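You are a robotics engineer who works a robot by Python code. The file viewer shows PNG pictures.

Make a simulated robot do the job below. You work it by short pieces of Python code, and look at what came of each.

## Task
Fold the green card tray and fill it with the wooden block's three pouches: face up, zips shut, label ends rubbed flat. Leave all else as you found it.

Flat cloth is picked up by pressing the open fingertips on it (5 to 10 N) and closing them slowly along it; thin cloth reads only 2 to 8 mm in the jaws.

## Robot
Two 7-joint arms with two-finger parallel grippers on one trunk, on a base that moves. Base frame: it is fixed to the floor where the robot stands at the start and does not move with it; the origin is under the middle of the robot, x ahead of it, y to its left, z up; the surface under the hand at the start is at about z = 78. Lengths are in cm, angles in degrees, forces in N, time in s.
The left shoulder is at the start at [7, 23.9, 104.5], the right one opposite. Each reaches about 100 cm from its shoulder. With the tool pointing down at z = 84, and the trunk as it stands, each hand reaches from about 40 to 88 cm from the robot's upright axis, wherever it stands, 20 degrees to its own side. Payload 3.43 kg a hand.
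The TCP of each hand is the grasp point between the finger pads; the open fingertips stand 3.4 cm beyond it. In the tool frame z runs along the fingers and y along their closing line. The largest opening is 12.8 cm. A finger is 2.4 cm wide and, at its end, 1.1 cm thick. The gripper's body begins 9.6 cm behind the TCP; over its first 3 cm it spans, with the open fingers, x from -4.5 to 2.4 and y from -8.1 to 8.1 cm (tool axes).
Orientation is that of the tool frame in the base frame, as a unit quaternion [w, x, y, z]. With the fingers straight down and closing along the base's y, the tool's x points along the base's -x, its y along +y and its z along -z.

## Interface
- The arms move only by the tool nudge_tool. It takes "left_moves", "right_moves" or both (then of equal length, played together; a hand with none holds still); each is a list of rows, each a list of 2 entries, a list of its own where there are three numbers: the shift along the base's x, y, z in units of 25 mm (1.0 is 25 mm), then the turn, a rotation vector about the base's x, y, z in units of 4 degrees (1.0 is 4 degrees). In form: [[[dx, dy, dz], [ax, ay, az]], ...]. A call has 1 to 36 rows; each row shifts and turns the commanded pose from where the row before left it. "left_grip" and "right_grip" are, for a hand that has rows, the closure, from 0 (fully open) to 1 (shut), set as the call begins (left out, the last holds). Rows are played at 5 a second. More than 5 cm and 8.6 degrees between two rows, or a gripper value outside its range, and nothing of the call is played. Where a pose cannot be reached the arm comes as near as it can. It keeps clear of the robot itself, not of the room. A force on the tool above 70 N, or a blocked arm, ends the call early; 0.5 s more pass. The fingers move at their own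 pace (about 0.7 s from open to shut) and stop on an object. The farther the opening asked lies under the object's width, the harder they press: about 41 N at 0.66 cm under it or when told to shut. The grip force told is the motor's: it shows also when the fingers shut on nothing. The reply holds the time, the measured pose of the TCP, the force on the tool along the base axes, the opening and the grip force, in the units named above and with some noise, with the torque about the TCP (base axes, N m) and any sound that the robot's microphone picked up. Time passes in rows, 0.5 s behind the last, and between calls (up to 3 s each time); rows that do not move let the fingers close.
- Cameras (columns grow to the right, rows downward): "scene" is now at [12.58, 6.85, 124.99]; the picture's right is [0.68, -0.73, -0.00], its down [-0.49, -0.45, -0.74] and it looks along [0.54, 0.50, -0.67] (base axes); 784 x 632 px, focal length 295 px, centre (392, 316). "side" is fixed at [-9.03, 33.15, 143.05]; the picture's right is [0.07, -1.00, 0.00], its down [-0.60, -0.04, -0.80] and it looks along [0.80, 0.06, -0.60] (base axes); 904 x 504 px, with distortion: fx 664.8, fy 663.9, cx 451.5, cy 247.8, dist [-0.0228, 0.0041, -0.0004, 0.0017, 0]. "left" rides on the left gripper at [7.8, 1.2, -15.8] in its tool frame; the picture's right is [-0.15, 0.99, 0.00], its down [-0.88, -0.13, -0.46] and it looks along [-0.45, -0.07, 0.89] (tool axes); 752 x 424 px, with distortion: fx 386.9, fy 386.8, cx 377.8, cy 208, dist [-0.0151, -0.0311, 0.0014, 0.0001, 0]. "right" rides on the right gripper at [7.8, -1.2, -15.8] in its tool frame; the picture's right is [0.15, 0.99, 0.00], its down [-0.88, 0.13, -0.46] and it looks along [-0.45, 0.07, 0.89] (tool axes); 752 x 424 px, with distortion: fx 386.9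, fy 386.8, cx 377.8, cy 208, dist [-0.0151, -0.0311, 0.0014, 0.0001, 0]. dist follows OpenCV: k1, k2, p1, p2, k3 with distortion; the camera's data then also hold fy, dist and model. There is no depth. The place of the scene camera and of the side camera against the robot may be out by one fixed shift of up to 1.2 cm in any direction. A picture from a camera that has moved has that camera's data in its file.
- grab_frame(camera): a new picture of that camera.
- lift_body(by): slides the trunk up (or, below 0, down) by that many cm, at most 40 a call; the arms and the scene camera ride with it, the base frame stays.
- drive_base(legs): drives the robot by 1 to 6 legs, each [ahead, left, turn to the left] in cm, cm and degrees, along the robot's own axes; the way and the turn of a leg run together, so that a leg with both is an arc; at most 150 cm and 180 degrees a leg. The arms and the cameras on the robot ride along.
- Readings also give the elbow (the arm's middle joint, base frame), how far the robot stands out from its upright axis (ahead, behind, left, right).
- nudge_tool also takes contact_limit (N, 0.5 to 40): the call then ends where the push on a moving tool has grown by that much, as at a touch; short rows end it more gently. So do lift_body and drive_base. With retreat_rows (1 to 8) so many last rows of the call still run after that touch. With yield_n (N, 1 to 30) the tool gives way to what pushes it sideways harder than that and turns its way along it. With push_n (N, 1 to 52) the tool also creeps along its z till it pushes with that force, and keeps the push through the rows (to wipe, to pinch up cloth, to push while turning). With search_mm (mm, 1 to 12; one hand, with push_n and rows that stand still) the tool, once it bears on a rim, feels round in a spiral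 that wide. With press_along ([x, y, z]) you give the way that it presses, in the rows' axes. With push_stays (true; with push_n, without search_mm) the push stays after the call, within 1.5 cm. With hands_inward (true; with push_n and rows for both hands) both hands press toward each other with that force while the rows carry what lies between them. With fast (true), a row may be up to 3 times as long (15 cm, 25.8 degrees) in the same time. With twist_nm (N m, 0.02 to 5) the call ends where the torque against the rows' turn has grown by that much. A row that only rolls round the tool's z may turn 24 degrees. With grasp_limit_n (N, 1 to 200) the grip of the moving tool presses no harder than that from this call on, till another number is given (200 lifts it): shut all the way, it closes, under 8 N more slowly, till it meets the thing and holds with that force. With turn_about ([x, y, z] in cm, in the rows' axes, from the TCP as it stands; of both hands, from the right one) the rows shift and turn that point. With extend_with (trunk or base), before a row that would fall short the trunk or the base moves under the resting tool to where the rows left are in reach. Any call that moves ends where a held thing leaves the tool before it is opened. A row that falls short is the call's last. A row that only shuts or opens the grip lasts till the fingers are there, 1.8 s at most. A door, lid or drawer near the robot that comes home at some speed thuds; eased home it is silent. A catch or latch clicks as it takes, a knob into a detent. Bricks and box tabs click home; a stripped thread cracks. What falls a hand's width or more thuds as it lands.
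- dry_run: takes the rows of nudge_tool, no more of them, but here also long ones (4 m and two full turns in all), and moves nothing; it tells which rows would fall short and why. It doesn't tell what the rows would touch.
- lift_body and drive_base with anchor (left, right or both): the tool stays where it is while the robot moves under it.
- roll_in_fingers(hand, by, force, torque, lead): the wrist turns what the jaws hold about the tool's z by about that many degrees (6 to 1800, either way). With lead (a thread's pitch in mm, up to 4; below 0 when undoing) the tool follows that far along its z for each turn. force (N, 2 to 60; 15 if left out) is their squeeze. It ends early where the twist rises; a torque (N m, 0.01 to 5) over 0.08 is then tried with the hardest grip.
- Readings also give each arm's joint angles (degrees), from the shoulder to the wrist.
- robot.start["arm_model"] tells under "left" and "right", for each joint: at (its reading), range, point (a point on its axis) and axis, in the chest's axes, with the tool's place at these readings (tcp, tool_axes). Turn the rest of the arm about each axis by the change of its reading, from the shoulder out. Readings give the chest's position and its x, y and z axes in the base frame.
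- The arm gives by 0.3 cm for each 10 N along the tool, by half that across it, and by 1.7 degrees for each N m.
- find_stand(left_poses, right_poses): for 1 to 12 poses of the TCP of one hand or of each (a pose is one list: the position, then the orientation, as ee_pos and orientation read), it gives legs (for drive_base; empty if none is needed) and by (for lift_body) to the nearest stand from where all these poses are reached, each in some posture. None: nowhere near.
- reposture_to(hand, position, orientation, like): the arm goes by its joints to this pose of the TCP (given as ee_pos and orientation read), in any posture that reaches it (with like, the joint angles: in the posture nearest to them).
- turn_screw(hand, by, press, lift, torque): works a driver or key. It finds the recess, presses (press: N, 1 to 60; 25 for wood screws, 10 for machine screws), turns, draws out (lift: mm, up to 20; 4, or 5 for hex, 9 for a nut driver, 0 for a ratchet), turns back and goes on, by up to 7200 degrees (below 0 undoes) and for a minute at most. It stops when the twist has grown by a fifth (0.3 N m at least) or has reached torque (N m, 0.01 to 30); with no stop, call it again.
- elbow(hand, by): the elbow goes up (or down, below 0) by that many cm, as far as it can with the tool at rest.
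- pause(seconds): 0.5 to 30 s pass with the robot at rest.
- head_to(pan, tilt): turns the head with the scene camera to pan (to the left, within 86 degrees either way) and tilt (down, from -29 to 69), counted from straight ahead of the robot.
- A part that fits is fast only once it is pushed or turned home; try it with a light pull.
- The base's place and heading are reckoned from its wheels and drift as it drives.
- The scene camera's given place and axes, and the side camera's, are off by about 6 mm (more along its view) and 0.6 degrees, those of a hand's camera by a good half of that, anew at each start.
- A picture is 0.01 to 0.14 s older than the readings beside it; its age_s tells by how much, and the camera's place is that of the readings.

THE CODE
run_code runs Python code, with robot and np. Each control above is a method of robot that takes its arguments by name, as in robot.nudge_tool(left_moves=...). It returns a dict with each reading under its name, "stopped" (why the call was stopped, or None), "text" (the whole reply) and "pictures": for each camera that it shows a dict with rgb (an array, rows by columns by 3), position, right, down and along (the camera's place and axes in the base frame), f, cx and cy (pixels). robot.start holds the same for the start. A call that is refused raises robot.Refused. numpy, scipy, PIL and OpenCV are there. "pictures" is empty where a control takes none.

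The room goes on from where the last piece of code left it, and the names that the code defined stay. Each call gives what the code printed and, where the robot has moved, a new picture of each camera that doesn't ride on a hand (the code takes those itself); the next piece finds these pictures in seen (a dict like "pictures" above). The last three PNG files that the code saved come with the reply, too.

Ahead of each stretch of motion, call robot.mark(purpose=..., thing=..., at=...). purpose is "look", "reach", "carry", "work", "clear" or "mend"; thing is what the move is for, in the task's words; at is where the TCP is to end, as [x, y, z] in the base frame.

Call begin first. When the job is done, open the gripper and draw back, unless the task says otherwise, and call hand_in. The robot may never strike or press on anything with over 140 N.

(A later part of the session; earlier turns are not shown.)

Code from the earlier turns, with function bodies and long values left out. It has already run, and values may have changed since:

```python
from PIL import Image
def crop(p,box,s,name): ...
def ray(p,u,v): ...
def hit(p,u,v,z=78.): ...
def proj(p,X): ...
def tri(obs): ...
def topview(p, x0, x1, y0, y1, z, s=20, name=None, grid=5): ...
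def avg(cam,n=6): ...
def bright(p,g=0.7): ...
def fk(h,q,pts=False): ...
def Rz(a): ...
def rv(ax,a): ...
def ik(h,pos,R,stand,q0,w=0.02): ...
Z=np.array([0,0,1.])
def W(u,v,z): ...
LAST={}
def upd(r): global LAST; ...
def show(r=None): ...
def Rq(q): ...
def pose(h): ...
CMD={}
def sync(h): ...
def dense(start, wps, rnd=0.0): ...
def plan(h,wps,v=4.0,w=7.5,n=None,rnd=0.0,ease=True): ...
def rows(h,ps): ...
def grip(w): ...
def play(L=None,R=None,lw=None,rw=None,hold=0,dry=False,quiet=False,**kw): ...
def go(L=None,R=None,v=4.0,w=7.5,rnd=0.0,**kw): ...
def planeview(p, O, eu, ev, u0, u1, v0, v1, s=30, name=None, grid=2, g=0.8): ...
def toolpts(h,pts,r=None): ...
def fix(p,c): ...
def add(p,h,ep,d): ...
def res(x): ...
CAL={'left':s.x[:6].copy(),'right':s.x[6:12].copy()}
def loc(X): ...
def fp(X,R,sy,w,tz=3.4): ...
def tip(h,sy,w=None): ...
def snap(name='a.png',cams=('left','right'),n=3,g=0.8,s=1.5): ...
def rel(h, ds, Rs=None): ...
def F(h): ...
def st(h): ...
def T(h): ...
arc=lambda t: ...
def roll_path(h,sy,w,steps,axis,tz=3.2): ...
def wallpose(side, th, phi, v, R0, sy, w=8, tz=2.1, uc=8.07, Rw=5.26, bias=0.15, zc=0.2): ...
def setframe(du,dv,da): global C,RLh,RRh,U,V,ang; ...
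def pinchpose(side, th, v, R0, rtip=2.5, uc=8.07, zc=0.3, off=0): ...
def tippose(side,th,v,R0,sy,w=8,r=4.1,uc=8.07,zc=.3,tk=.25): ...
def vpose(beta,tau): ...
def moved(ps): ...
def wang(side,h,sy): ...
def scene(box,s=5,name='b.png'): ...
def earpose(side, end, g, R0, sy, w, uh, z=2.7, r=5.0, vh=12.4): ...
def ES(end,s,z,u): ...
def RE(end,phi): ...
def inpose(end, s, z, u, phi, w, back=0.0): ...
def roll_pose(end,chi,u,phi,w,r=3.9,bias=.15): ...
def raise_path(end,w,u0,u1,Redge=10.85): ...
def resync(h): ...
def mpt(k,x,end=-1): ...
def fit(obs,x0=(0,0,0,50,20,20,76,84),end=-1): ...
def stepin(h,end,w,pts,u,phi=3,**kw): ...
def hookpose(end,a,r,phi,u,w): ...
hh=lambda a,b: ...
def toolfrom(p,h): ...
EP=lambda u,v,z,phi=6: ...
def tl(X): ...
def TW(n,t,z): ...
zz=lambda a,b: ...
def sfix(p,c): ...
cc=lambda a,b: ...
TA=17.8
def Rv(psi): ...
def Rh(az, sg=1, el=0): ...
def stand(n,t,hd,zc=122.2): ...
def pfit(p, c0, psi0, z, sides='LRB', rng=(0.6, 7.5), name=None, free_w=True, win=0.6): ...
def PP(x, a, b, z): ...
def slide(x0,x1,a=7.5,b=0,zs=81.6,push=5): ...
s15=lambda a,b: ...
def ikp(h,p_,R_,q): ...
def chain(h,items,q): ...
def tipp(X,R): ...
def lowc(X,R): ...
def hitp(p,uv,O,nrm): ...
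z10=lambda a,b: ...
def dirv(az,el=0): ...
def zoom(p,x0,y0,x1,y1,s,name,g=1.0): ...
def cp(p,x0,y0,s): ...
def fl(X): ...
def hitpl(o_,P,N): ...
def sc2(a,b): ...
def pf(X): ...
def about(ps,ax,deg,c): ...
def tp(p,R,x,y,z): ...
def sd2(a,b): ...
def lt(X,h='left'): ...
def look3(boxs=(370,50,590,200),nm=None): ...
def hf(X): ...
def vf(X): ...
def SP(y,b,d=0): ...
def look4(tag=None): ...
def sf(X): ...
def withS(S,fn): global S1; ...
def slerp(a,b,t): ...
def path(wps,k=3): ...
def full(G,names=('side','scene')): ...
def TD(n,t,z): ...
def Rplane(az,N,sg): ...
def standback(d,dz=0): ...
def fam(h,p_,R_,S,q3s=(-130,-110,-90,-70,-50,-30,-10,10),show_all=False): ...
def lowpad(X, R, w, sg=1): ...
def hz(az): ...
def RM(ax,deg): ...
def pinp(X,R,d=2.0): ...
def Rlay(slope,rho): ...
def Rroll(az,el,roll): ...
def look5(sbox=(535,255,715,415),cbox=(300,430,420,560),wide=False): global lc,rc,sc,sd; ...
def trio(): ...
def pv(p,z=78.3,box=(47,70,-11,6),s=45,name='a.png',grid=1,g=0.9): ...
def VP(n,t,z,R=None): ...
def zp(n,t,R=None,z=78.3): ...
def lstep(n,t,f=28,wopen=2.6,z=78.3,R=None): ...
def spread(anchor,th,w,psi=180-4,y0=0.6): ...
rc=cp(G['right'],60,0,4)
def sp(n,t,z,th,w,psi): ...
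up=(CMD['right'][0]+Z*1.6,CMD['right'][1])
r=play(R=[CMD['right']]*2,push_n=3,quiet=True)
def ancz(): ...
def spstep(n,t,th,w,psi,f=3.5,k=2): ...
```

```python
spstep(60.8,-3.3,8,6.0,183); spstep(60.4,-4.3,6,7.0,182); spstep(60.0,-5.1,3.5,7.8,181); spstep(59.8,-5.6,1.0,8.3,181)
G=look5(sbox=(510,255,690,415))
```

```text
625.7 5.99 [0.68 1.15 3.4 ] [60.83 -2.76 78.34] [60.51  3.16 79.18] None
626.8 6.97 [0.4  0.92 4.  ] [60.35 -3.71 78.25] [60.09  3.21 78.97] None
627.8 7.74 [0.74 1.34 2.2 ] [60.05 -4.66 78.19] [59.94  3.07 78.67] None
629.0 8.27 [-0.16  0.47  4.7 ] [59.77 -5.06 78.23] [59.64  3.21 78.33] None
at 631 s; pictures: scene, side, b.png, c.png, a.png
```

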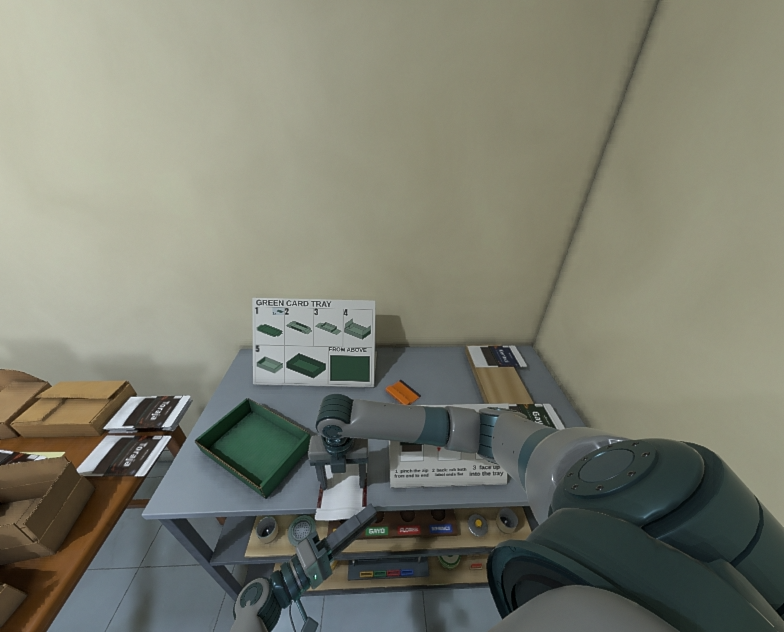

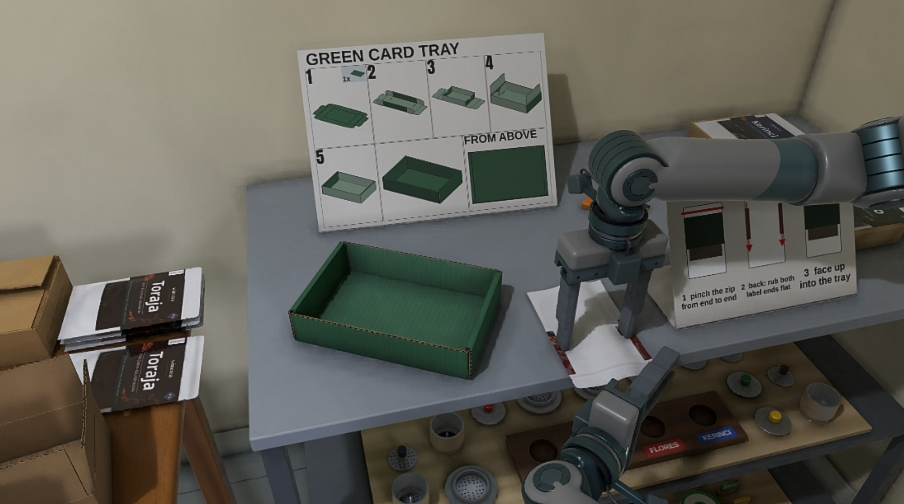

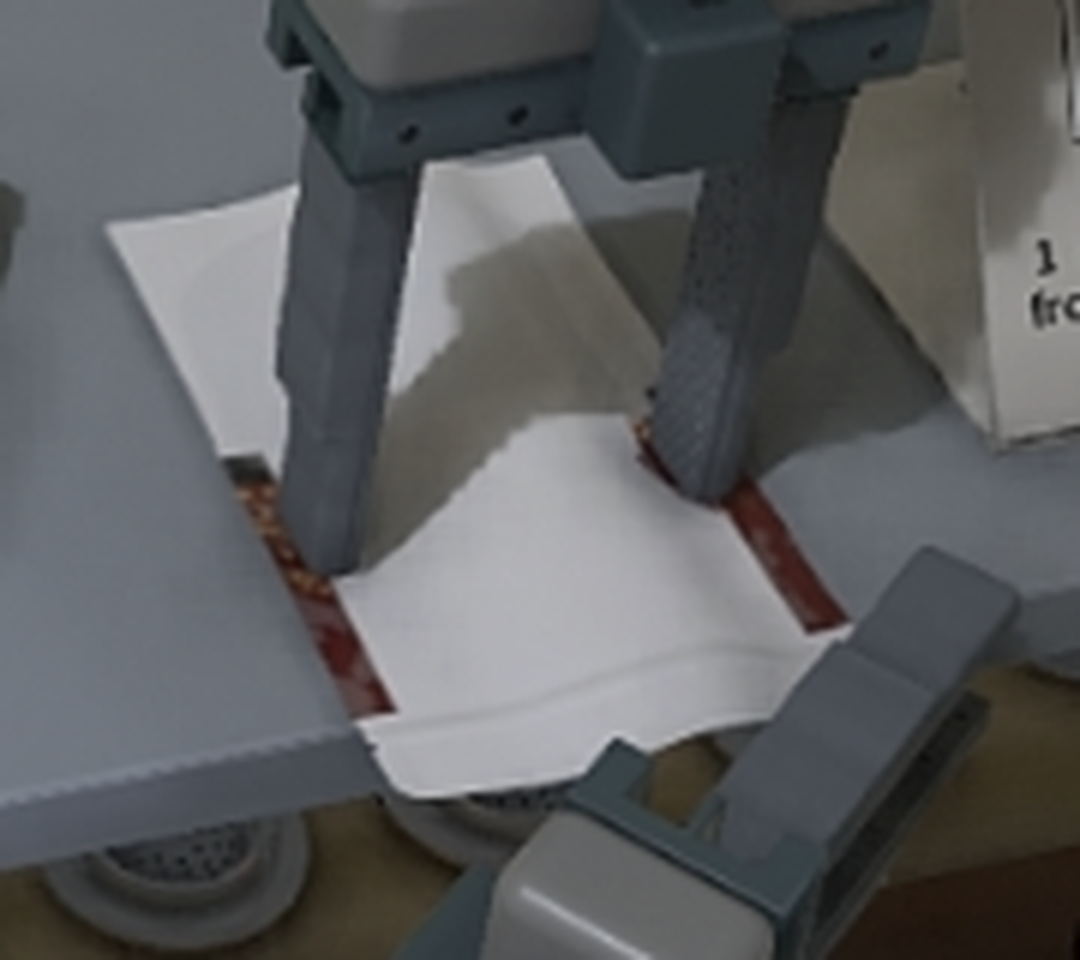

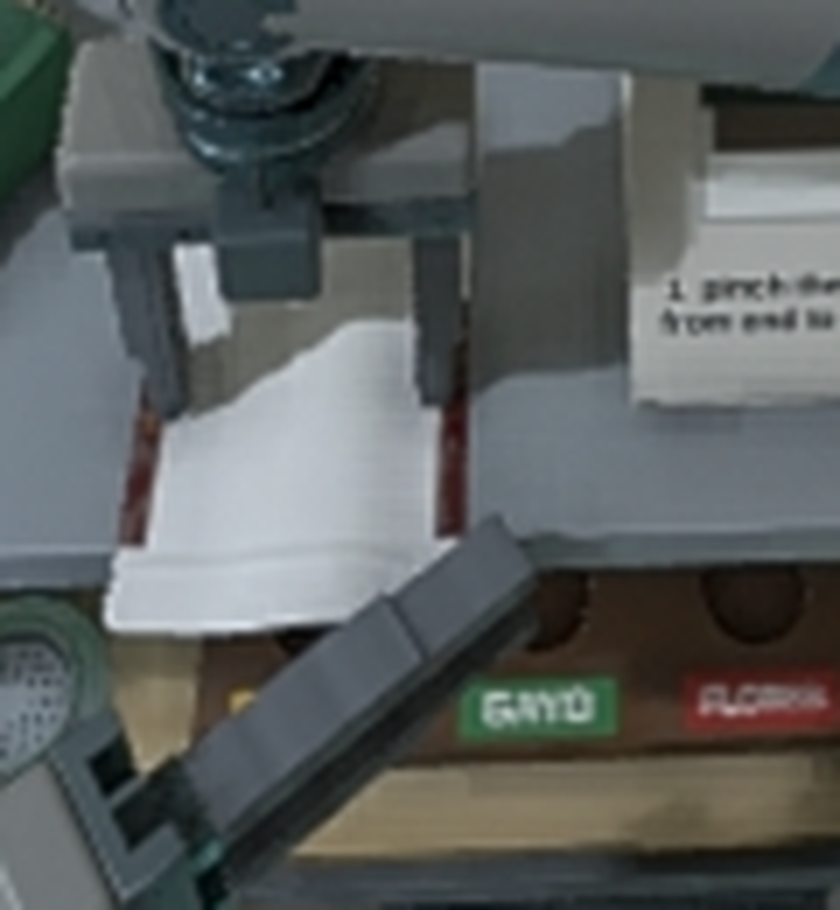

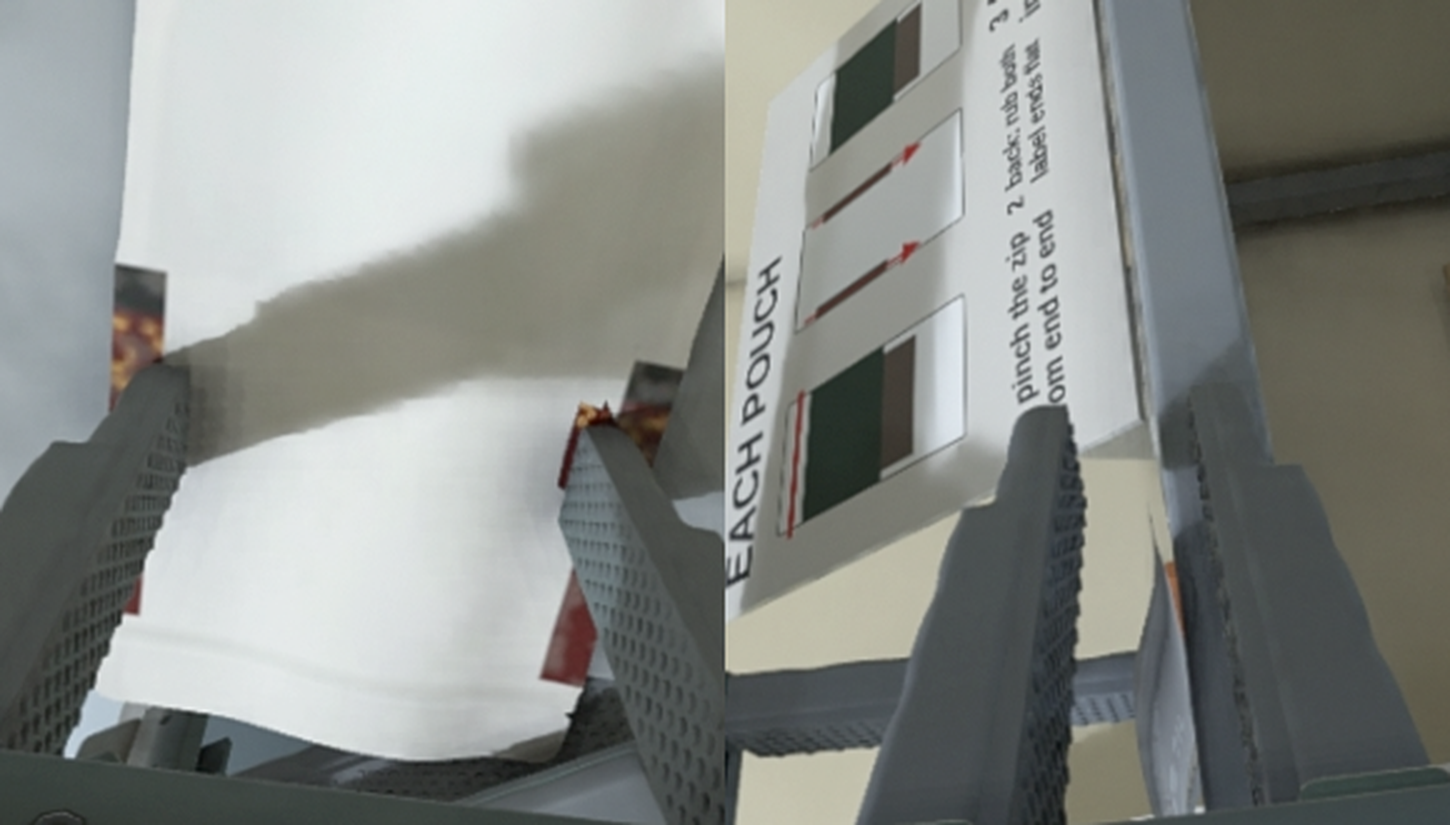

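```python
G['side']=avg('side',8); G['right']=fix(avg('right',4),CAL['right']); G['left']=fix(avg('left',6),CAL['left'])
zoom(G['left'],365,190,425,335,9,'c.png',0.7); zoom(G['side'],540,315,670,395,10,'b.png',0.7); pv(G['right'],z=78.3,box=(49,68,-10,8))
sd=cp(G['side'],510,255,6)
for nm,a,b in (('Bbot_in',sd2(260,455),rc(166,271)),('Abot_in',None,rc(638,362)),('Btop_in',sd2(397,712),rc(139,615)),('Atop_in',sd2(807,633),rc(540,678))):
    print(nm,tl(hit(*b,78.3)), None if a is None else tl(tri([a,b])[0]))
```

```text
Bbot_in [62.71  3.87 78.3 ] [62.82  3.85 78.64]
Abot_in [62.48 -5.91 78.3 ] None
Btop_in [54.44  3.96 78.3 ] [54.67  3.9  78.64]
Atop_in [54.35 -5.83 78.3 ] [54.62 -5.72 78.69]
at 631 s; pictures: c.png, b.png, a.png
```

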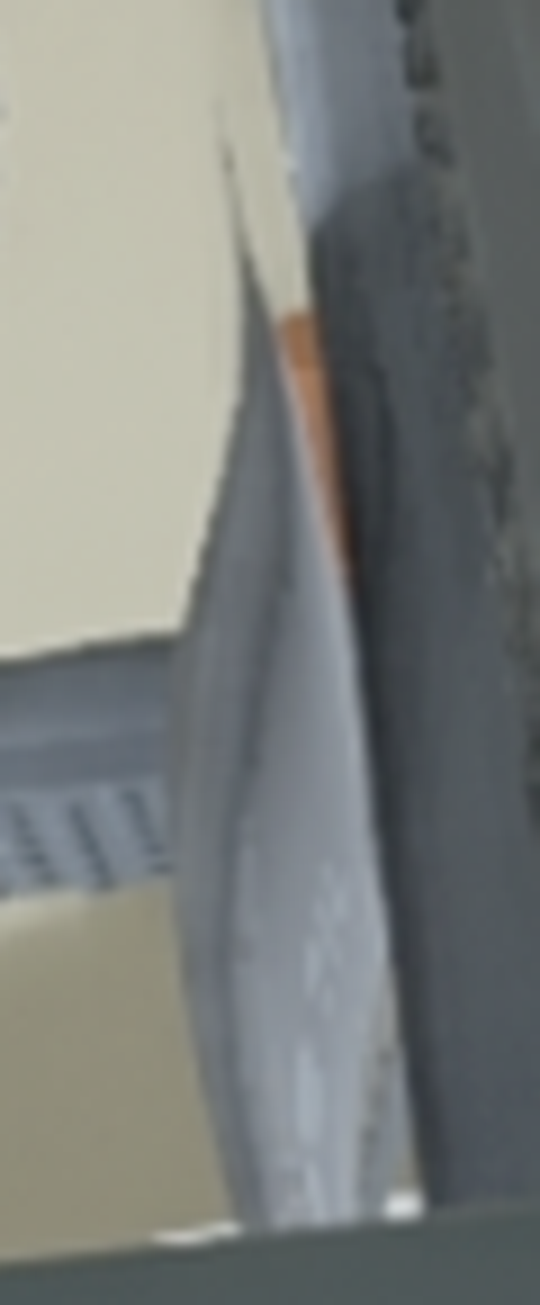

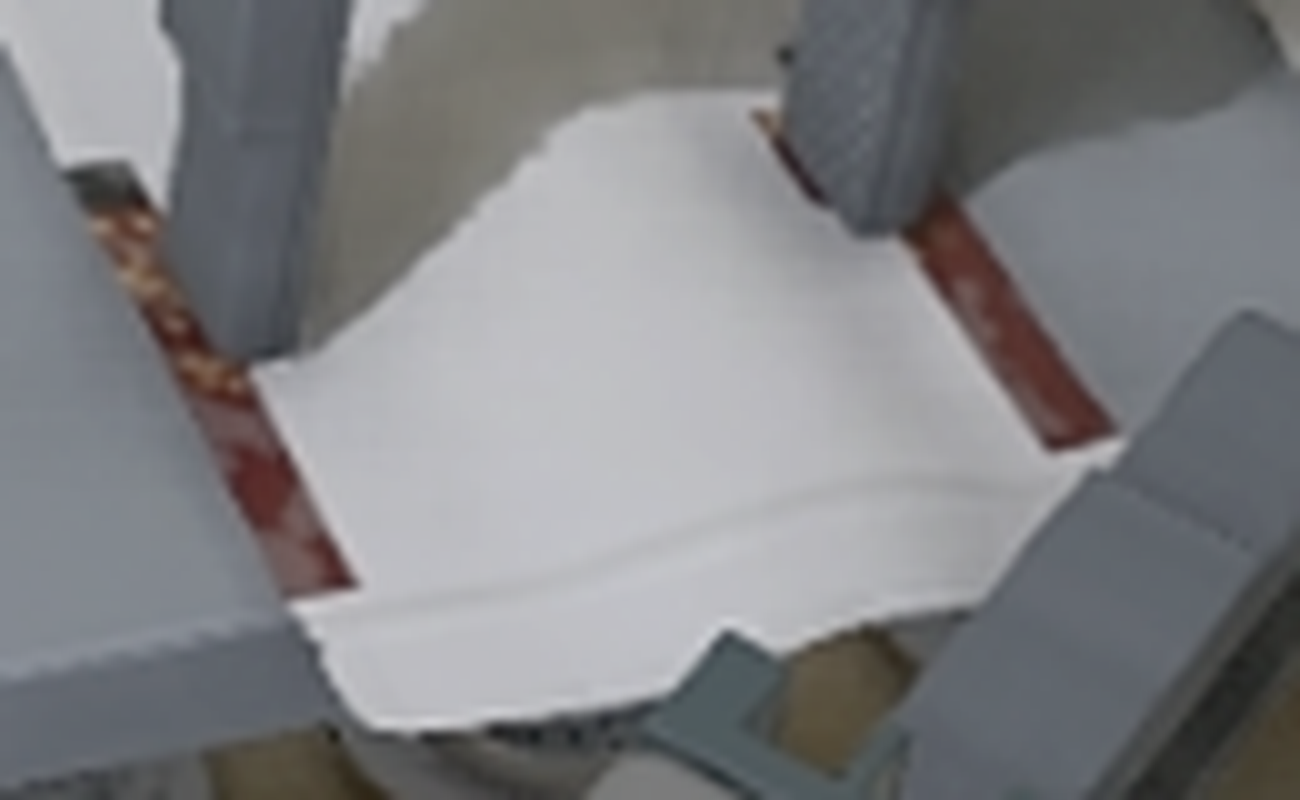

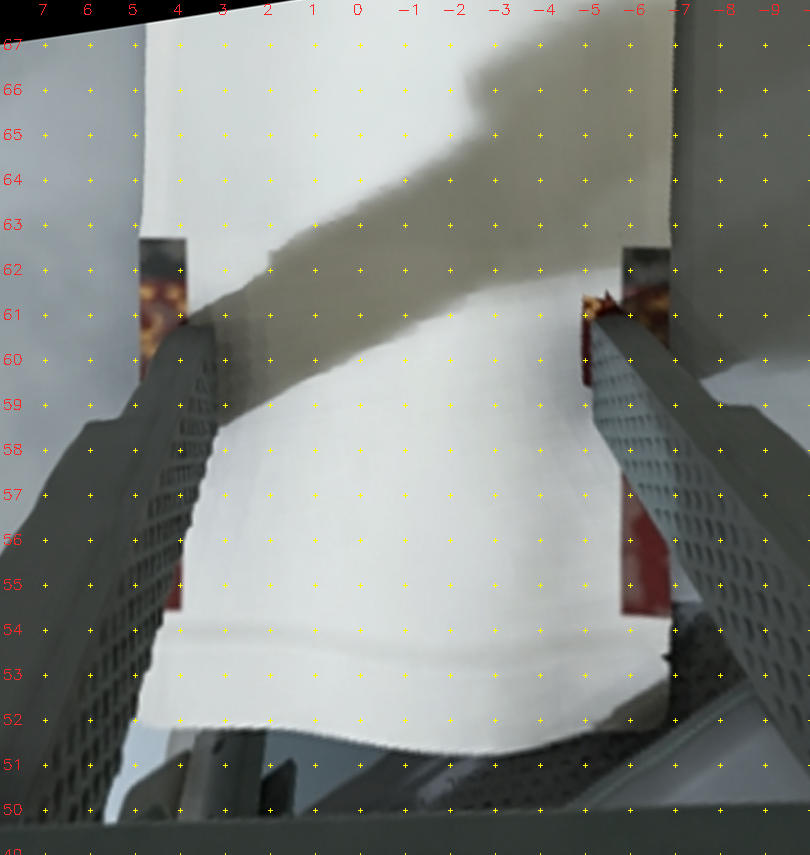

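```python
RL0=Rh(-8,-1)
La=tipp(TW(50.0,-6.0,78.4),Rh(-45,-1)); Lb=tipp(TW(50.3,-0.6,78.5),RL0); Lh=tipp(TW(53.9,-1.1,78.45),RL0)
chain('left',path([CMD['left'],La,Lb,Lh],1),np.array(LAST['left_joint angles']))
ps=plan('left',[La,Lb,Lh],2.0,6,None,1.5); t_=robot.dry_run(left_moves=rows('left',ps))['text']; print(t_)
if t_.startswith('every'):
    robot.mark(purpose='reach',thing='Flores pouch, hold its zip edge',at=list(map(float,Lh[0])))
    r=play(L=ps,lw=3.0)
    G=look5(sbox=(510,255,690,415))
```

```text
0.1      [ -3.   1. -30.  76. 103. -52. -21.] e 0.00 mg 23 elbow [-0. 11. 91.] wrist [31. 13. 78.]
1.1      [-18.  -4. -28.  84. 134. -22. -58.] e 0.00 mg 18 elbow [-7.  2. 92.] wrist [24.  3. 78.]
2.1      [-13.  -5. -32.  80. 143. -20. -66.] e 0.00 mg 17 elbow [-4.  3. 92.] wrist [27.  3. 78.]
every row is in reach
t 634.0 stopped None
  left [48.27, 14.95, 78.87] [0.544, -0.54, 0.455, -0.453] F [-0.5, 0.2, 0.9] T [0.02, -0.01, -0.01] w 2.97 g 0.0 q [-15.  -8. -28.  81. 132. -22. -58.] el [-4. -0. 92.]
  right [57.14, 17.32, 81.67] [-0.006, 0.987, 0.163, -0.002] F [-0.1, -0.7, 3.4] T [-0.11, -0.07, -0.01] w 8.28 g 0.8 q [ 30.  35. -52. 106.  45. -97. -94.] el [ 63. -16. 104.]
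  > left joints allow a turn about the tool's z of: [0.0, -250.0]
  > stops so far: 1, the hardest at 103 N
at 637 s; pictures: scene, side, b.png, c.png, a.png
```

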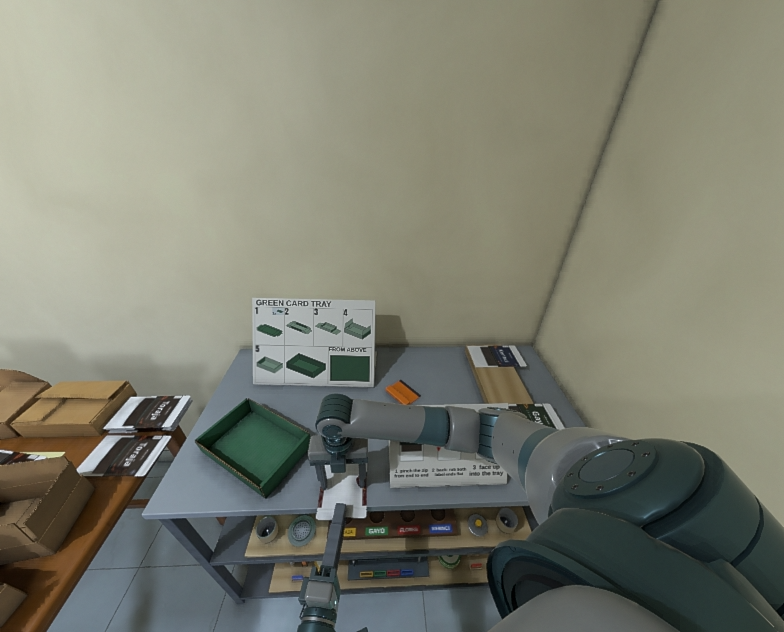

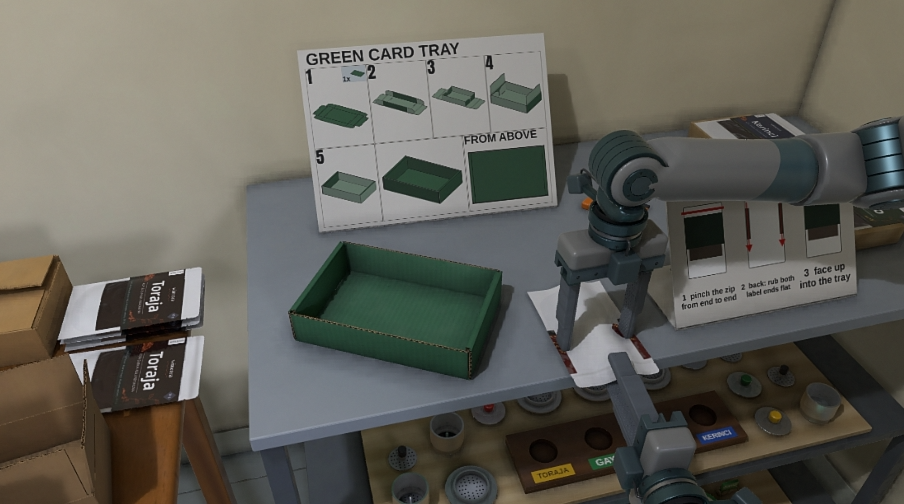

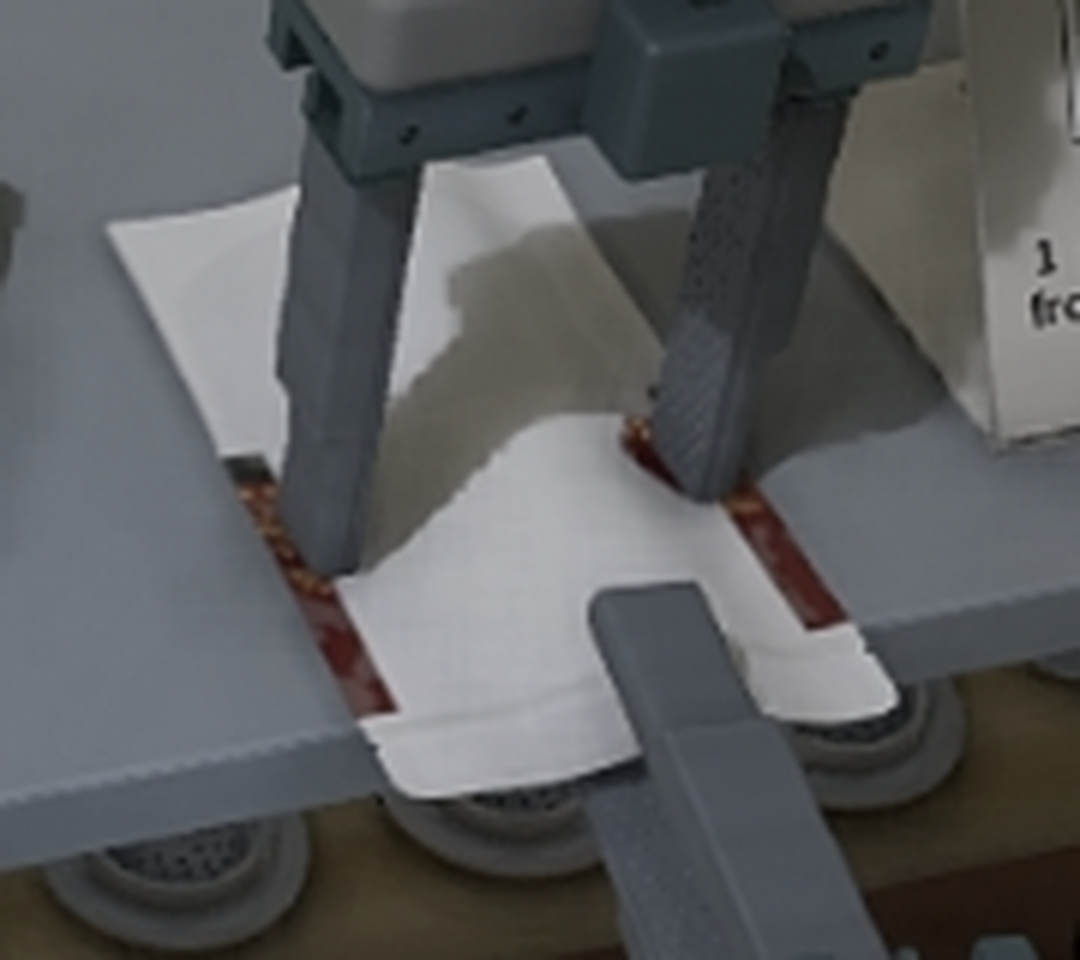

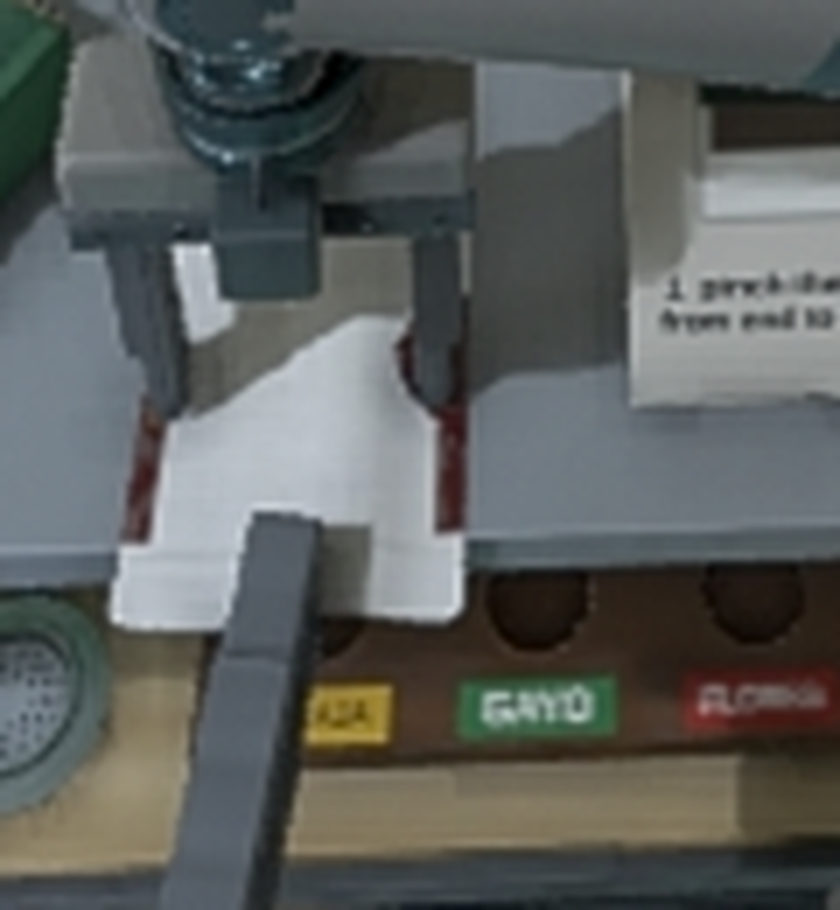

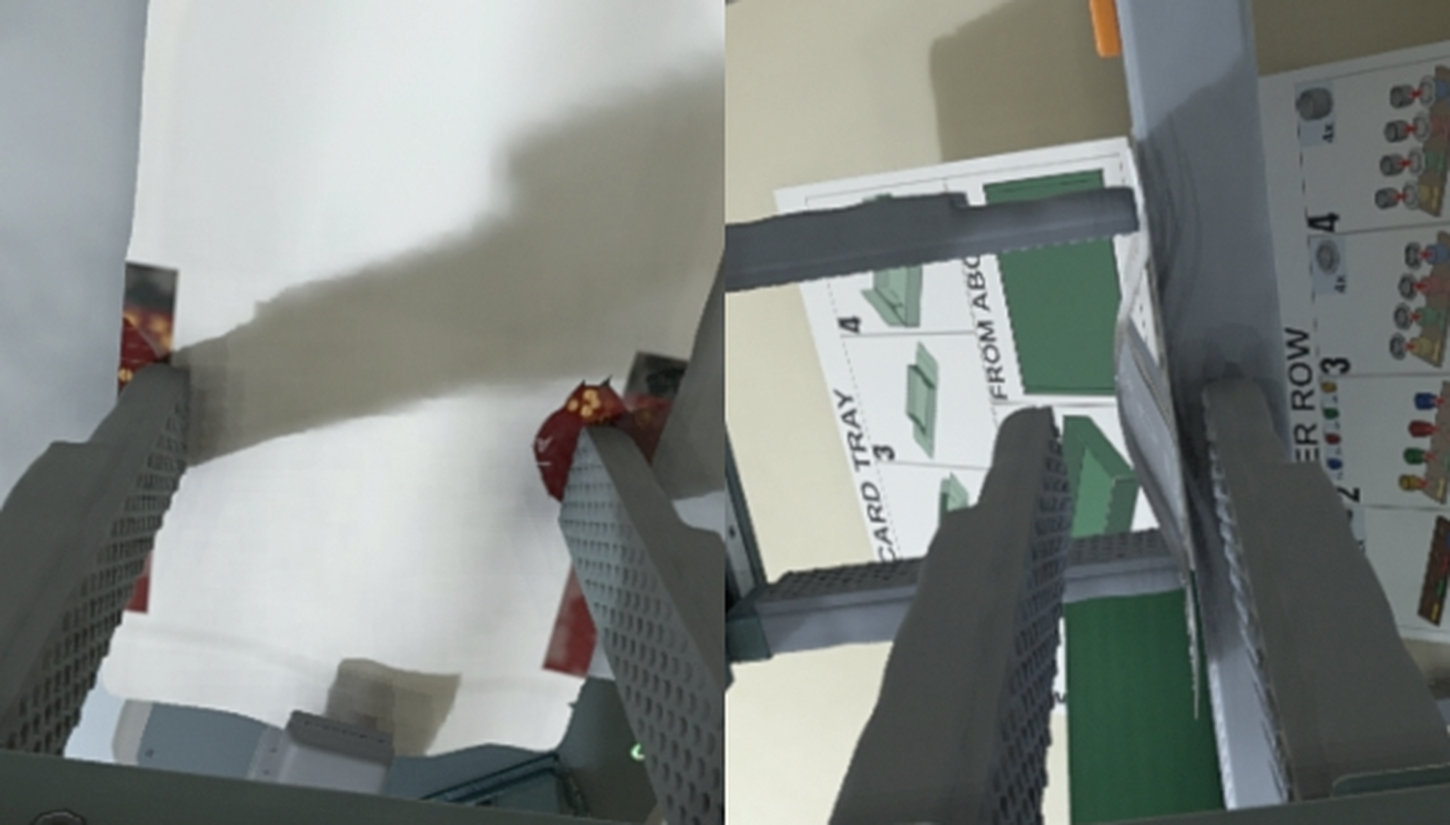

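```python
G['left']=fix(avg('left',6),CAL['left'])
im=G['left']['rgb'][40:300,355:425]; im=(255*(im/255.)**0.8).astype(np.uint8)
Image.fromarray(im).rotate(-90,expand=True).resize((260*6,70*6),Image.LANCZOS).save('a.png')
print(tl(tip('left',0)), tl(CMD['left'][0]+CMD['left'][1][:,2]*3.4)); r=upd(robot.pause(seconds=0.5)); print(tl(tip('left',0)))
```

```text
[53.9  -0.98 78.88] [53.9  -1.1  78.45]
[53.9  -0.97 78.89]
at 643 s; pictures: scene, side, a.png
```

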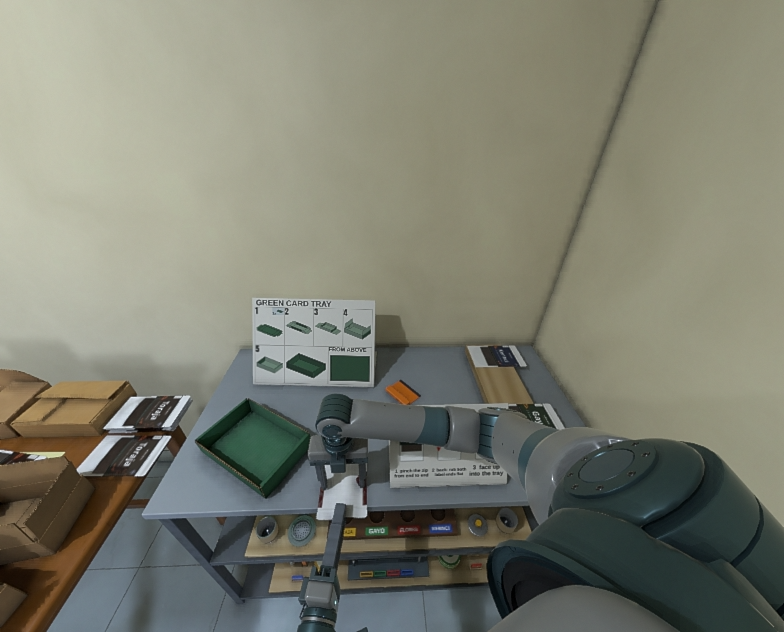

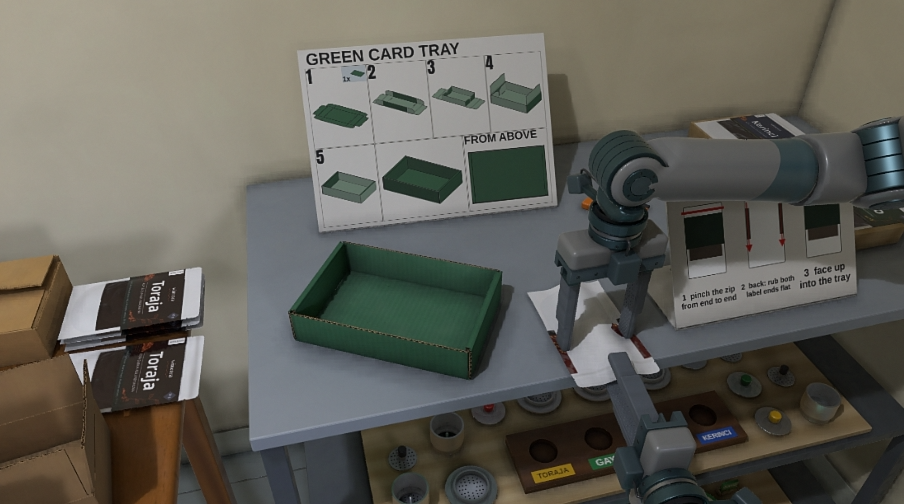

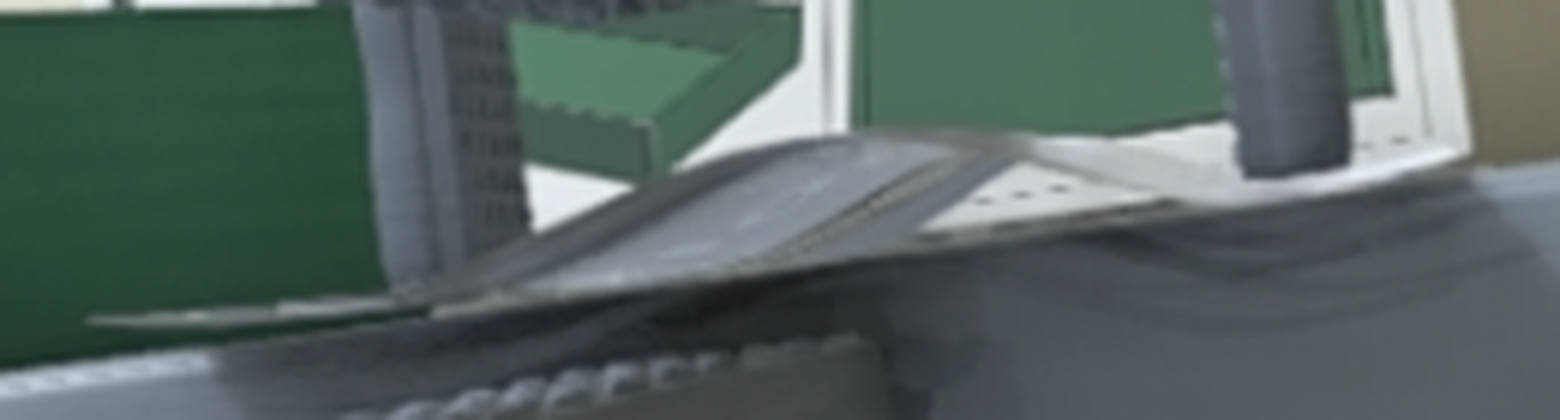

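```python
def st(r,tag=''):
    print(tag,r['clock'],'L w',r['left_gripper_width'],'g',r['left_grip_force'],'F',tl(r['left_contact_force']),'| R F',tl(r['right_contact_force']),'T',(Rz(TA).T@r['right_torque']).round(2),tl(tip('right',-1)),tl(tip('right',1)),r['stopped'] and r['stopped'][:60])
Lh2=(Lh[0]-Z*0.5,Lh[1])
robot.mark(purpose='work',thing='Flores pouch, hold its zip edge',at=list(map(float,Lh2[0])))
r=play(L=[Lh2]*2,lw=0.9,quiet=True)
r=play(L=[Lh2]*2,lw=0,grasp_limit_n=20,quiet=True); st(r,'pinch')
Rr0=Rv(180); tc=-0.97
robot.mark(purpose='work',thing='Flores pouch, rub both label ends flat',at=list(map(float,VP(62,tc,78.25,Rr0)[0])))
r=play(R=[VP(59.7,tc,78.9,Rr0)],quiet=True)
r=play(R=plan('right',[VP(55.6,tc,78.9,Rr0),VP(55.6,tc,78.35,Rr0)],1.0),rw=9.7,quiet=True); st(r,'top')
r=play(R=[CMD['right']]*3,push_n=9,quiet=True); st(r,'land')
if r['left_gripper_width']>0.08:
    p_,R_=CMD['right']
    r=play(R=plan('right',[(p_+hz(0)*6.4,R_)],0.45),push_n=9,quiet=True); st(r,'stroke')
r=play(L=[CMD['left']],R=[(CMD['right'][0]+Z*0.7,CMD['right'][1])],lw=3.0,quiet=True); st(r,'off')
G=look5(sbox=(510,255,690,415))
```

```text
pinch 646.4 L w 0.2 g 21.8 F [0.38 0.19 0.8 ] | R F [ 0.29 -0.41  3.2 ] T [-0.14 -0.06  0.01] [59.62  3.2  78.32] [59.76 -5.07 78.22] None
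top 649.2 L w 0.2 g 21.5 F [-0.1   0.35  0.2 ] | R F [ 0.61 -0.4  -0.6 ] T [ 0.02  0.02 -0.03] [55.56  3.97 78.18] [55.56 -5.7  78.12] None
land 650.2 L w 0.2 g 21.4 F [ 0.41 -0.03 -0.6 ] | R F [-0.76  0.24 10.2 ] T [-0.11 -0.06 -0.01] [55.61  3.98 78.15] [55.61 -5.69 78.09] None
stroke 654.2 L w 0.14 g 20.4 F [ 5.85  0.22 -1.  ] | R F [-6.44 -0.77  8.6 ] T [-0.1   0.18  0.04] [61.81  3.86 78.13] [61.82 -5.77 78.09] None
off 655.7 L w 3.03 g 0.2 F [-0.66 -0.42 -0.7 ] | R F [-0.51  0.37 -1.5 ] T [-0.01 -0.06  0.02] [62.15  3.77 78.74] [62.13 -5.91 78.68] None
at 657 s; pictures: scene, side, b.png, c.png, a.png
```

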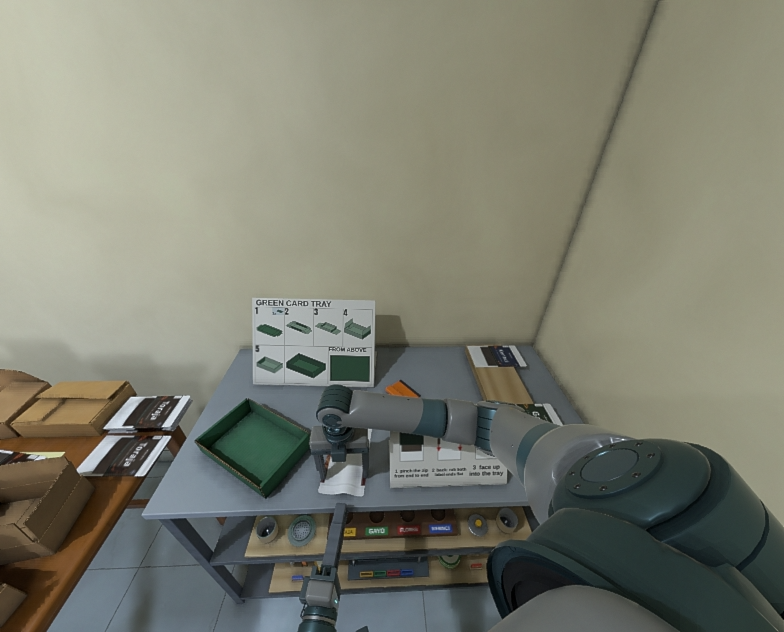

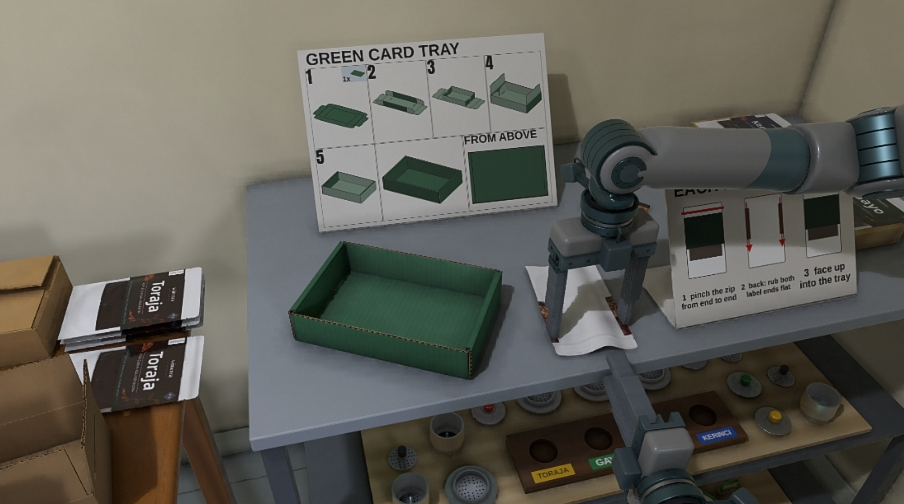

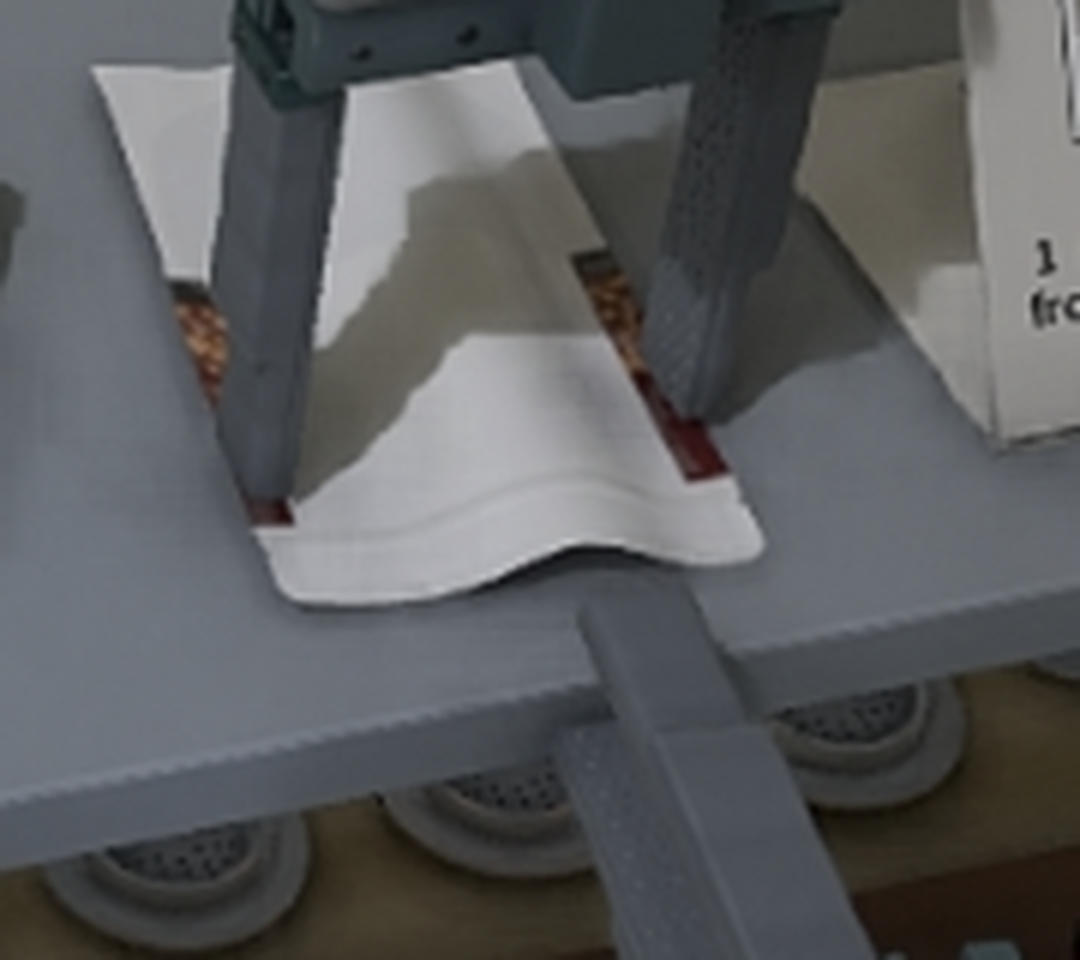

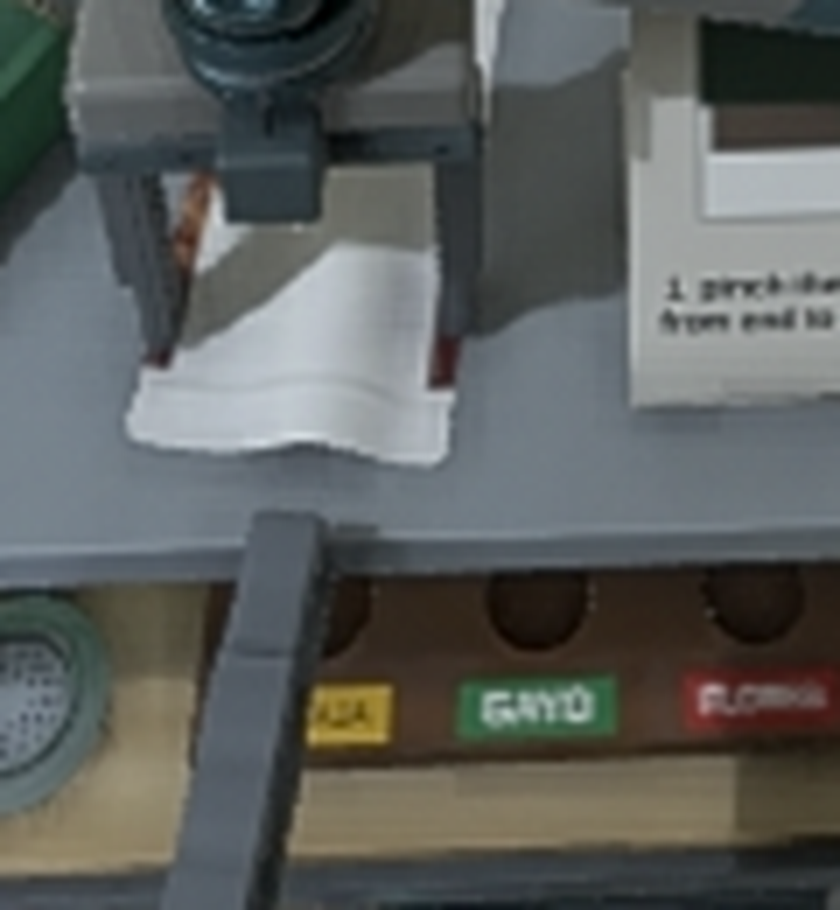

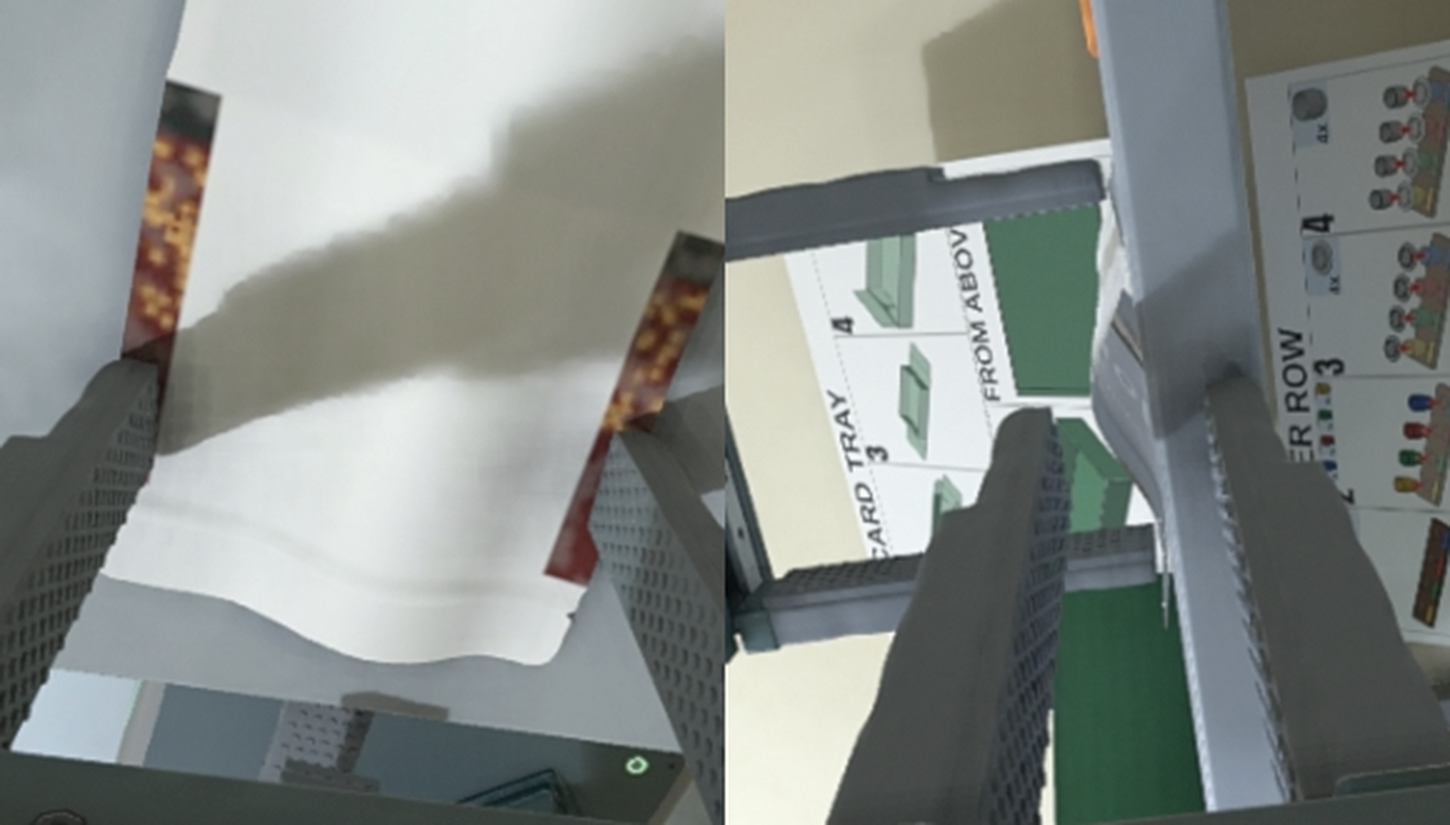

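```python
Gold=G
Rl=VP(60.0,-1.0,81.0,Rv(174))
robot.mark(purpose='look',thing='Flores pouch label ends',at=list(map(float,Rl[0])))
r=go(R=[VP(62.1,-1.0,80.3,Rv(178)),Rl],v=1.5,rnd=0.7,quiet=True)
G=look5(sbox=(510,255,690,415)); G['right']=fix(avg('right',5),CAL['right']); pv(G['right'],z=78.3,box=(55,72,-10,7),s=55,grid=0,g=0.8)
G['side']=avg('side',8); zoom(G['side'],525,285,650,365,10,'b.png',0.7)
```

```text
at 659 s; pictures: scene, side, c.png, a.png, b.png
```

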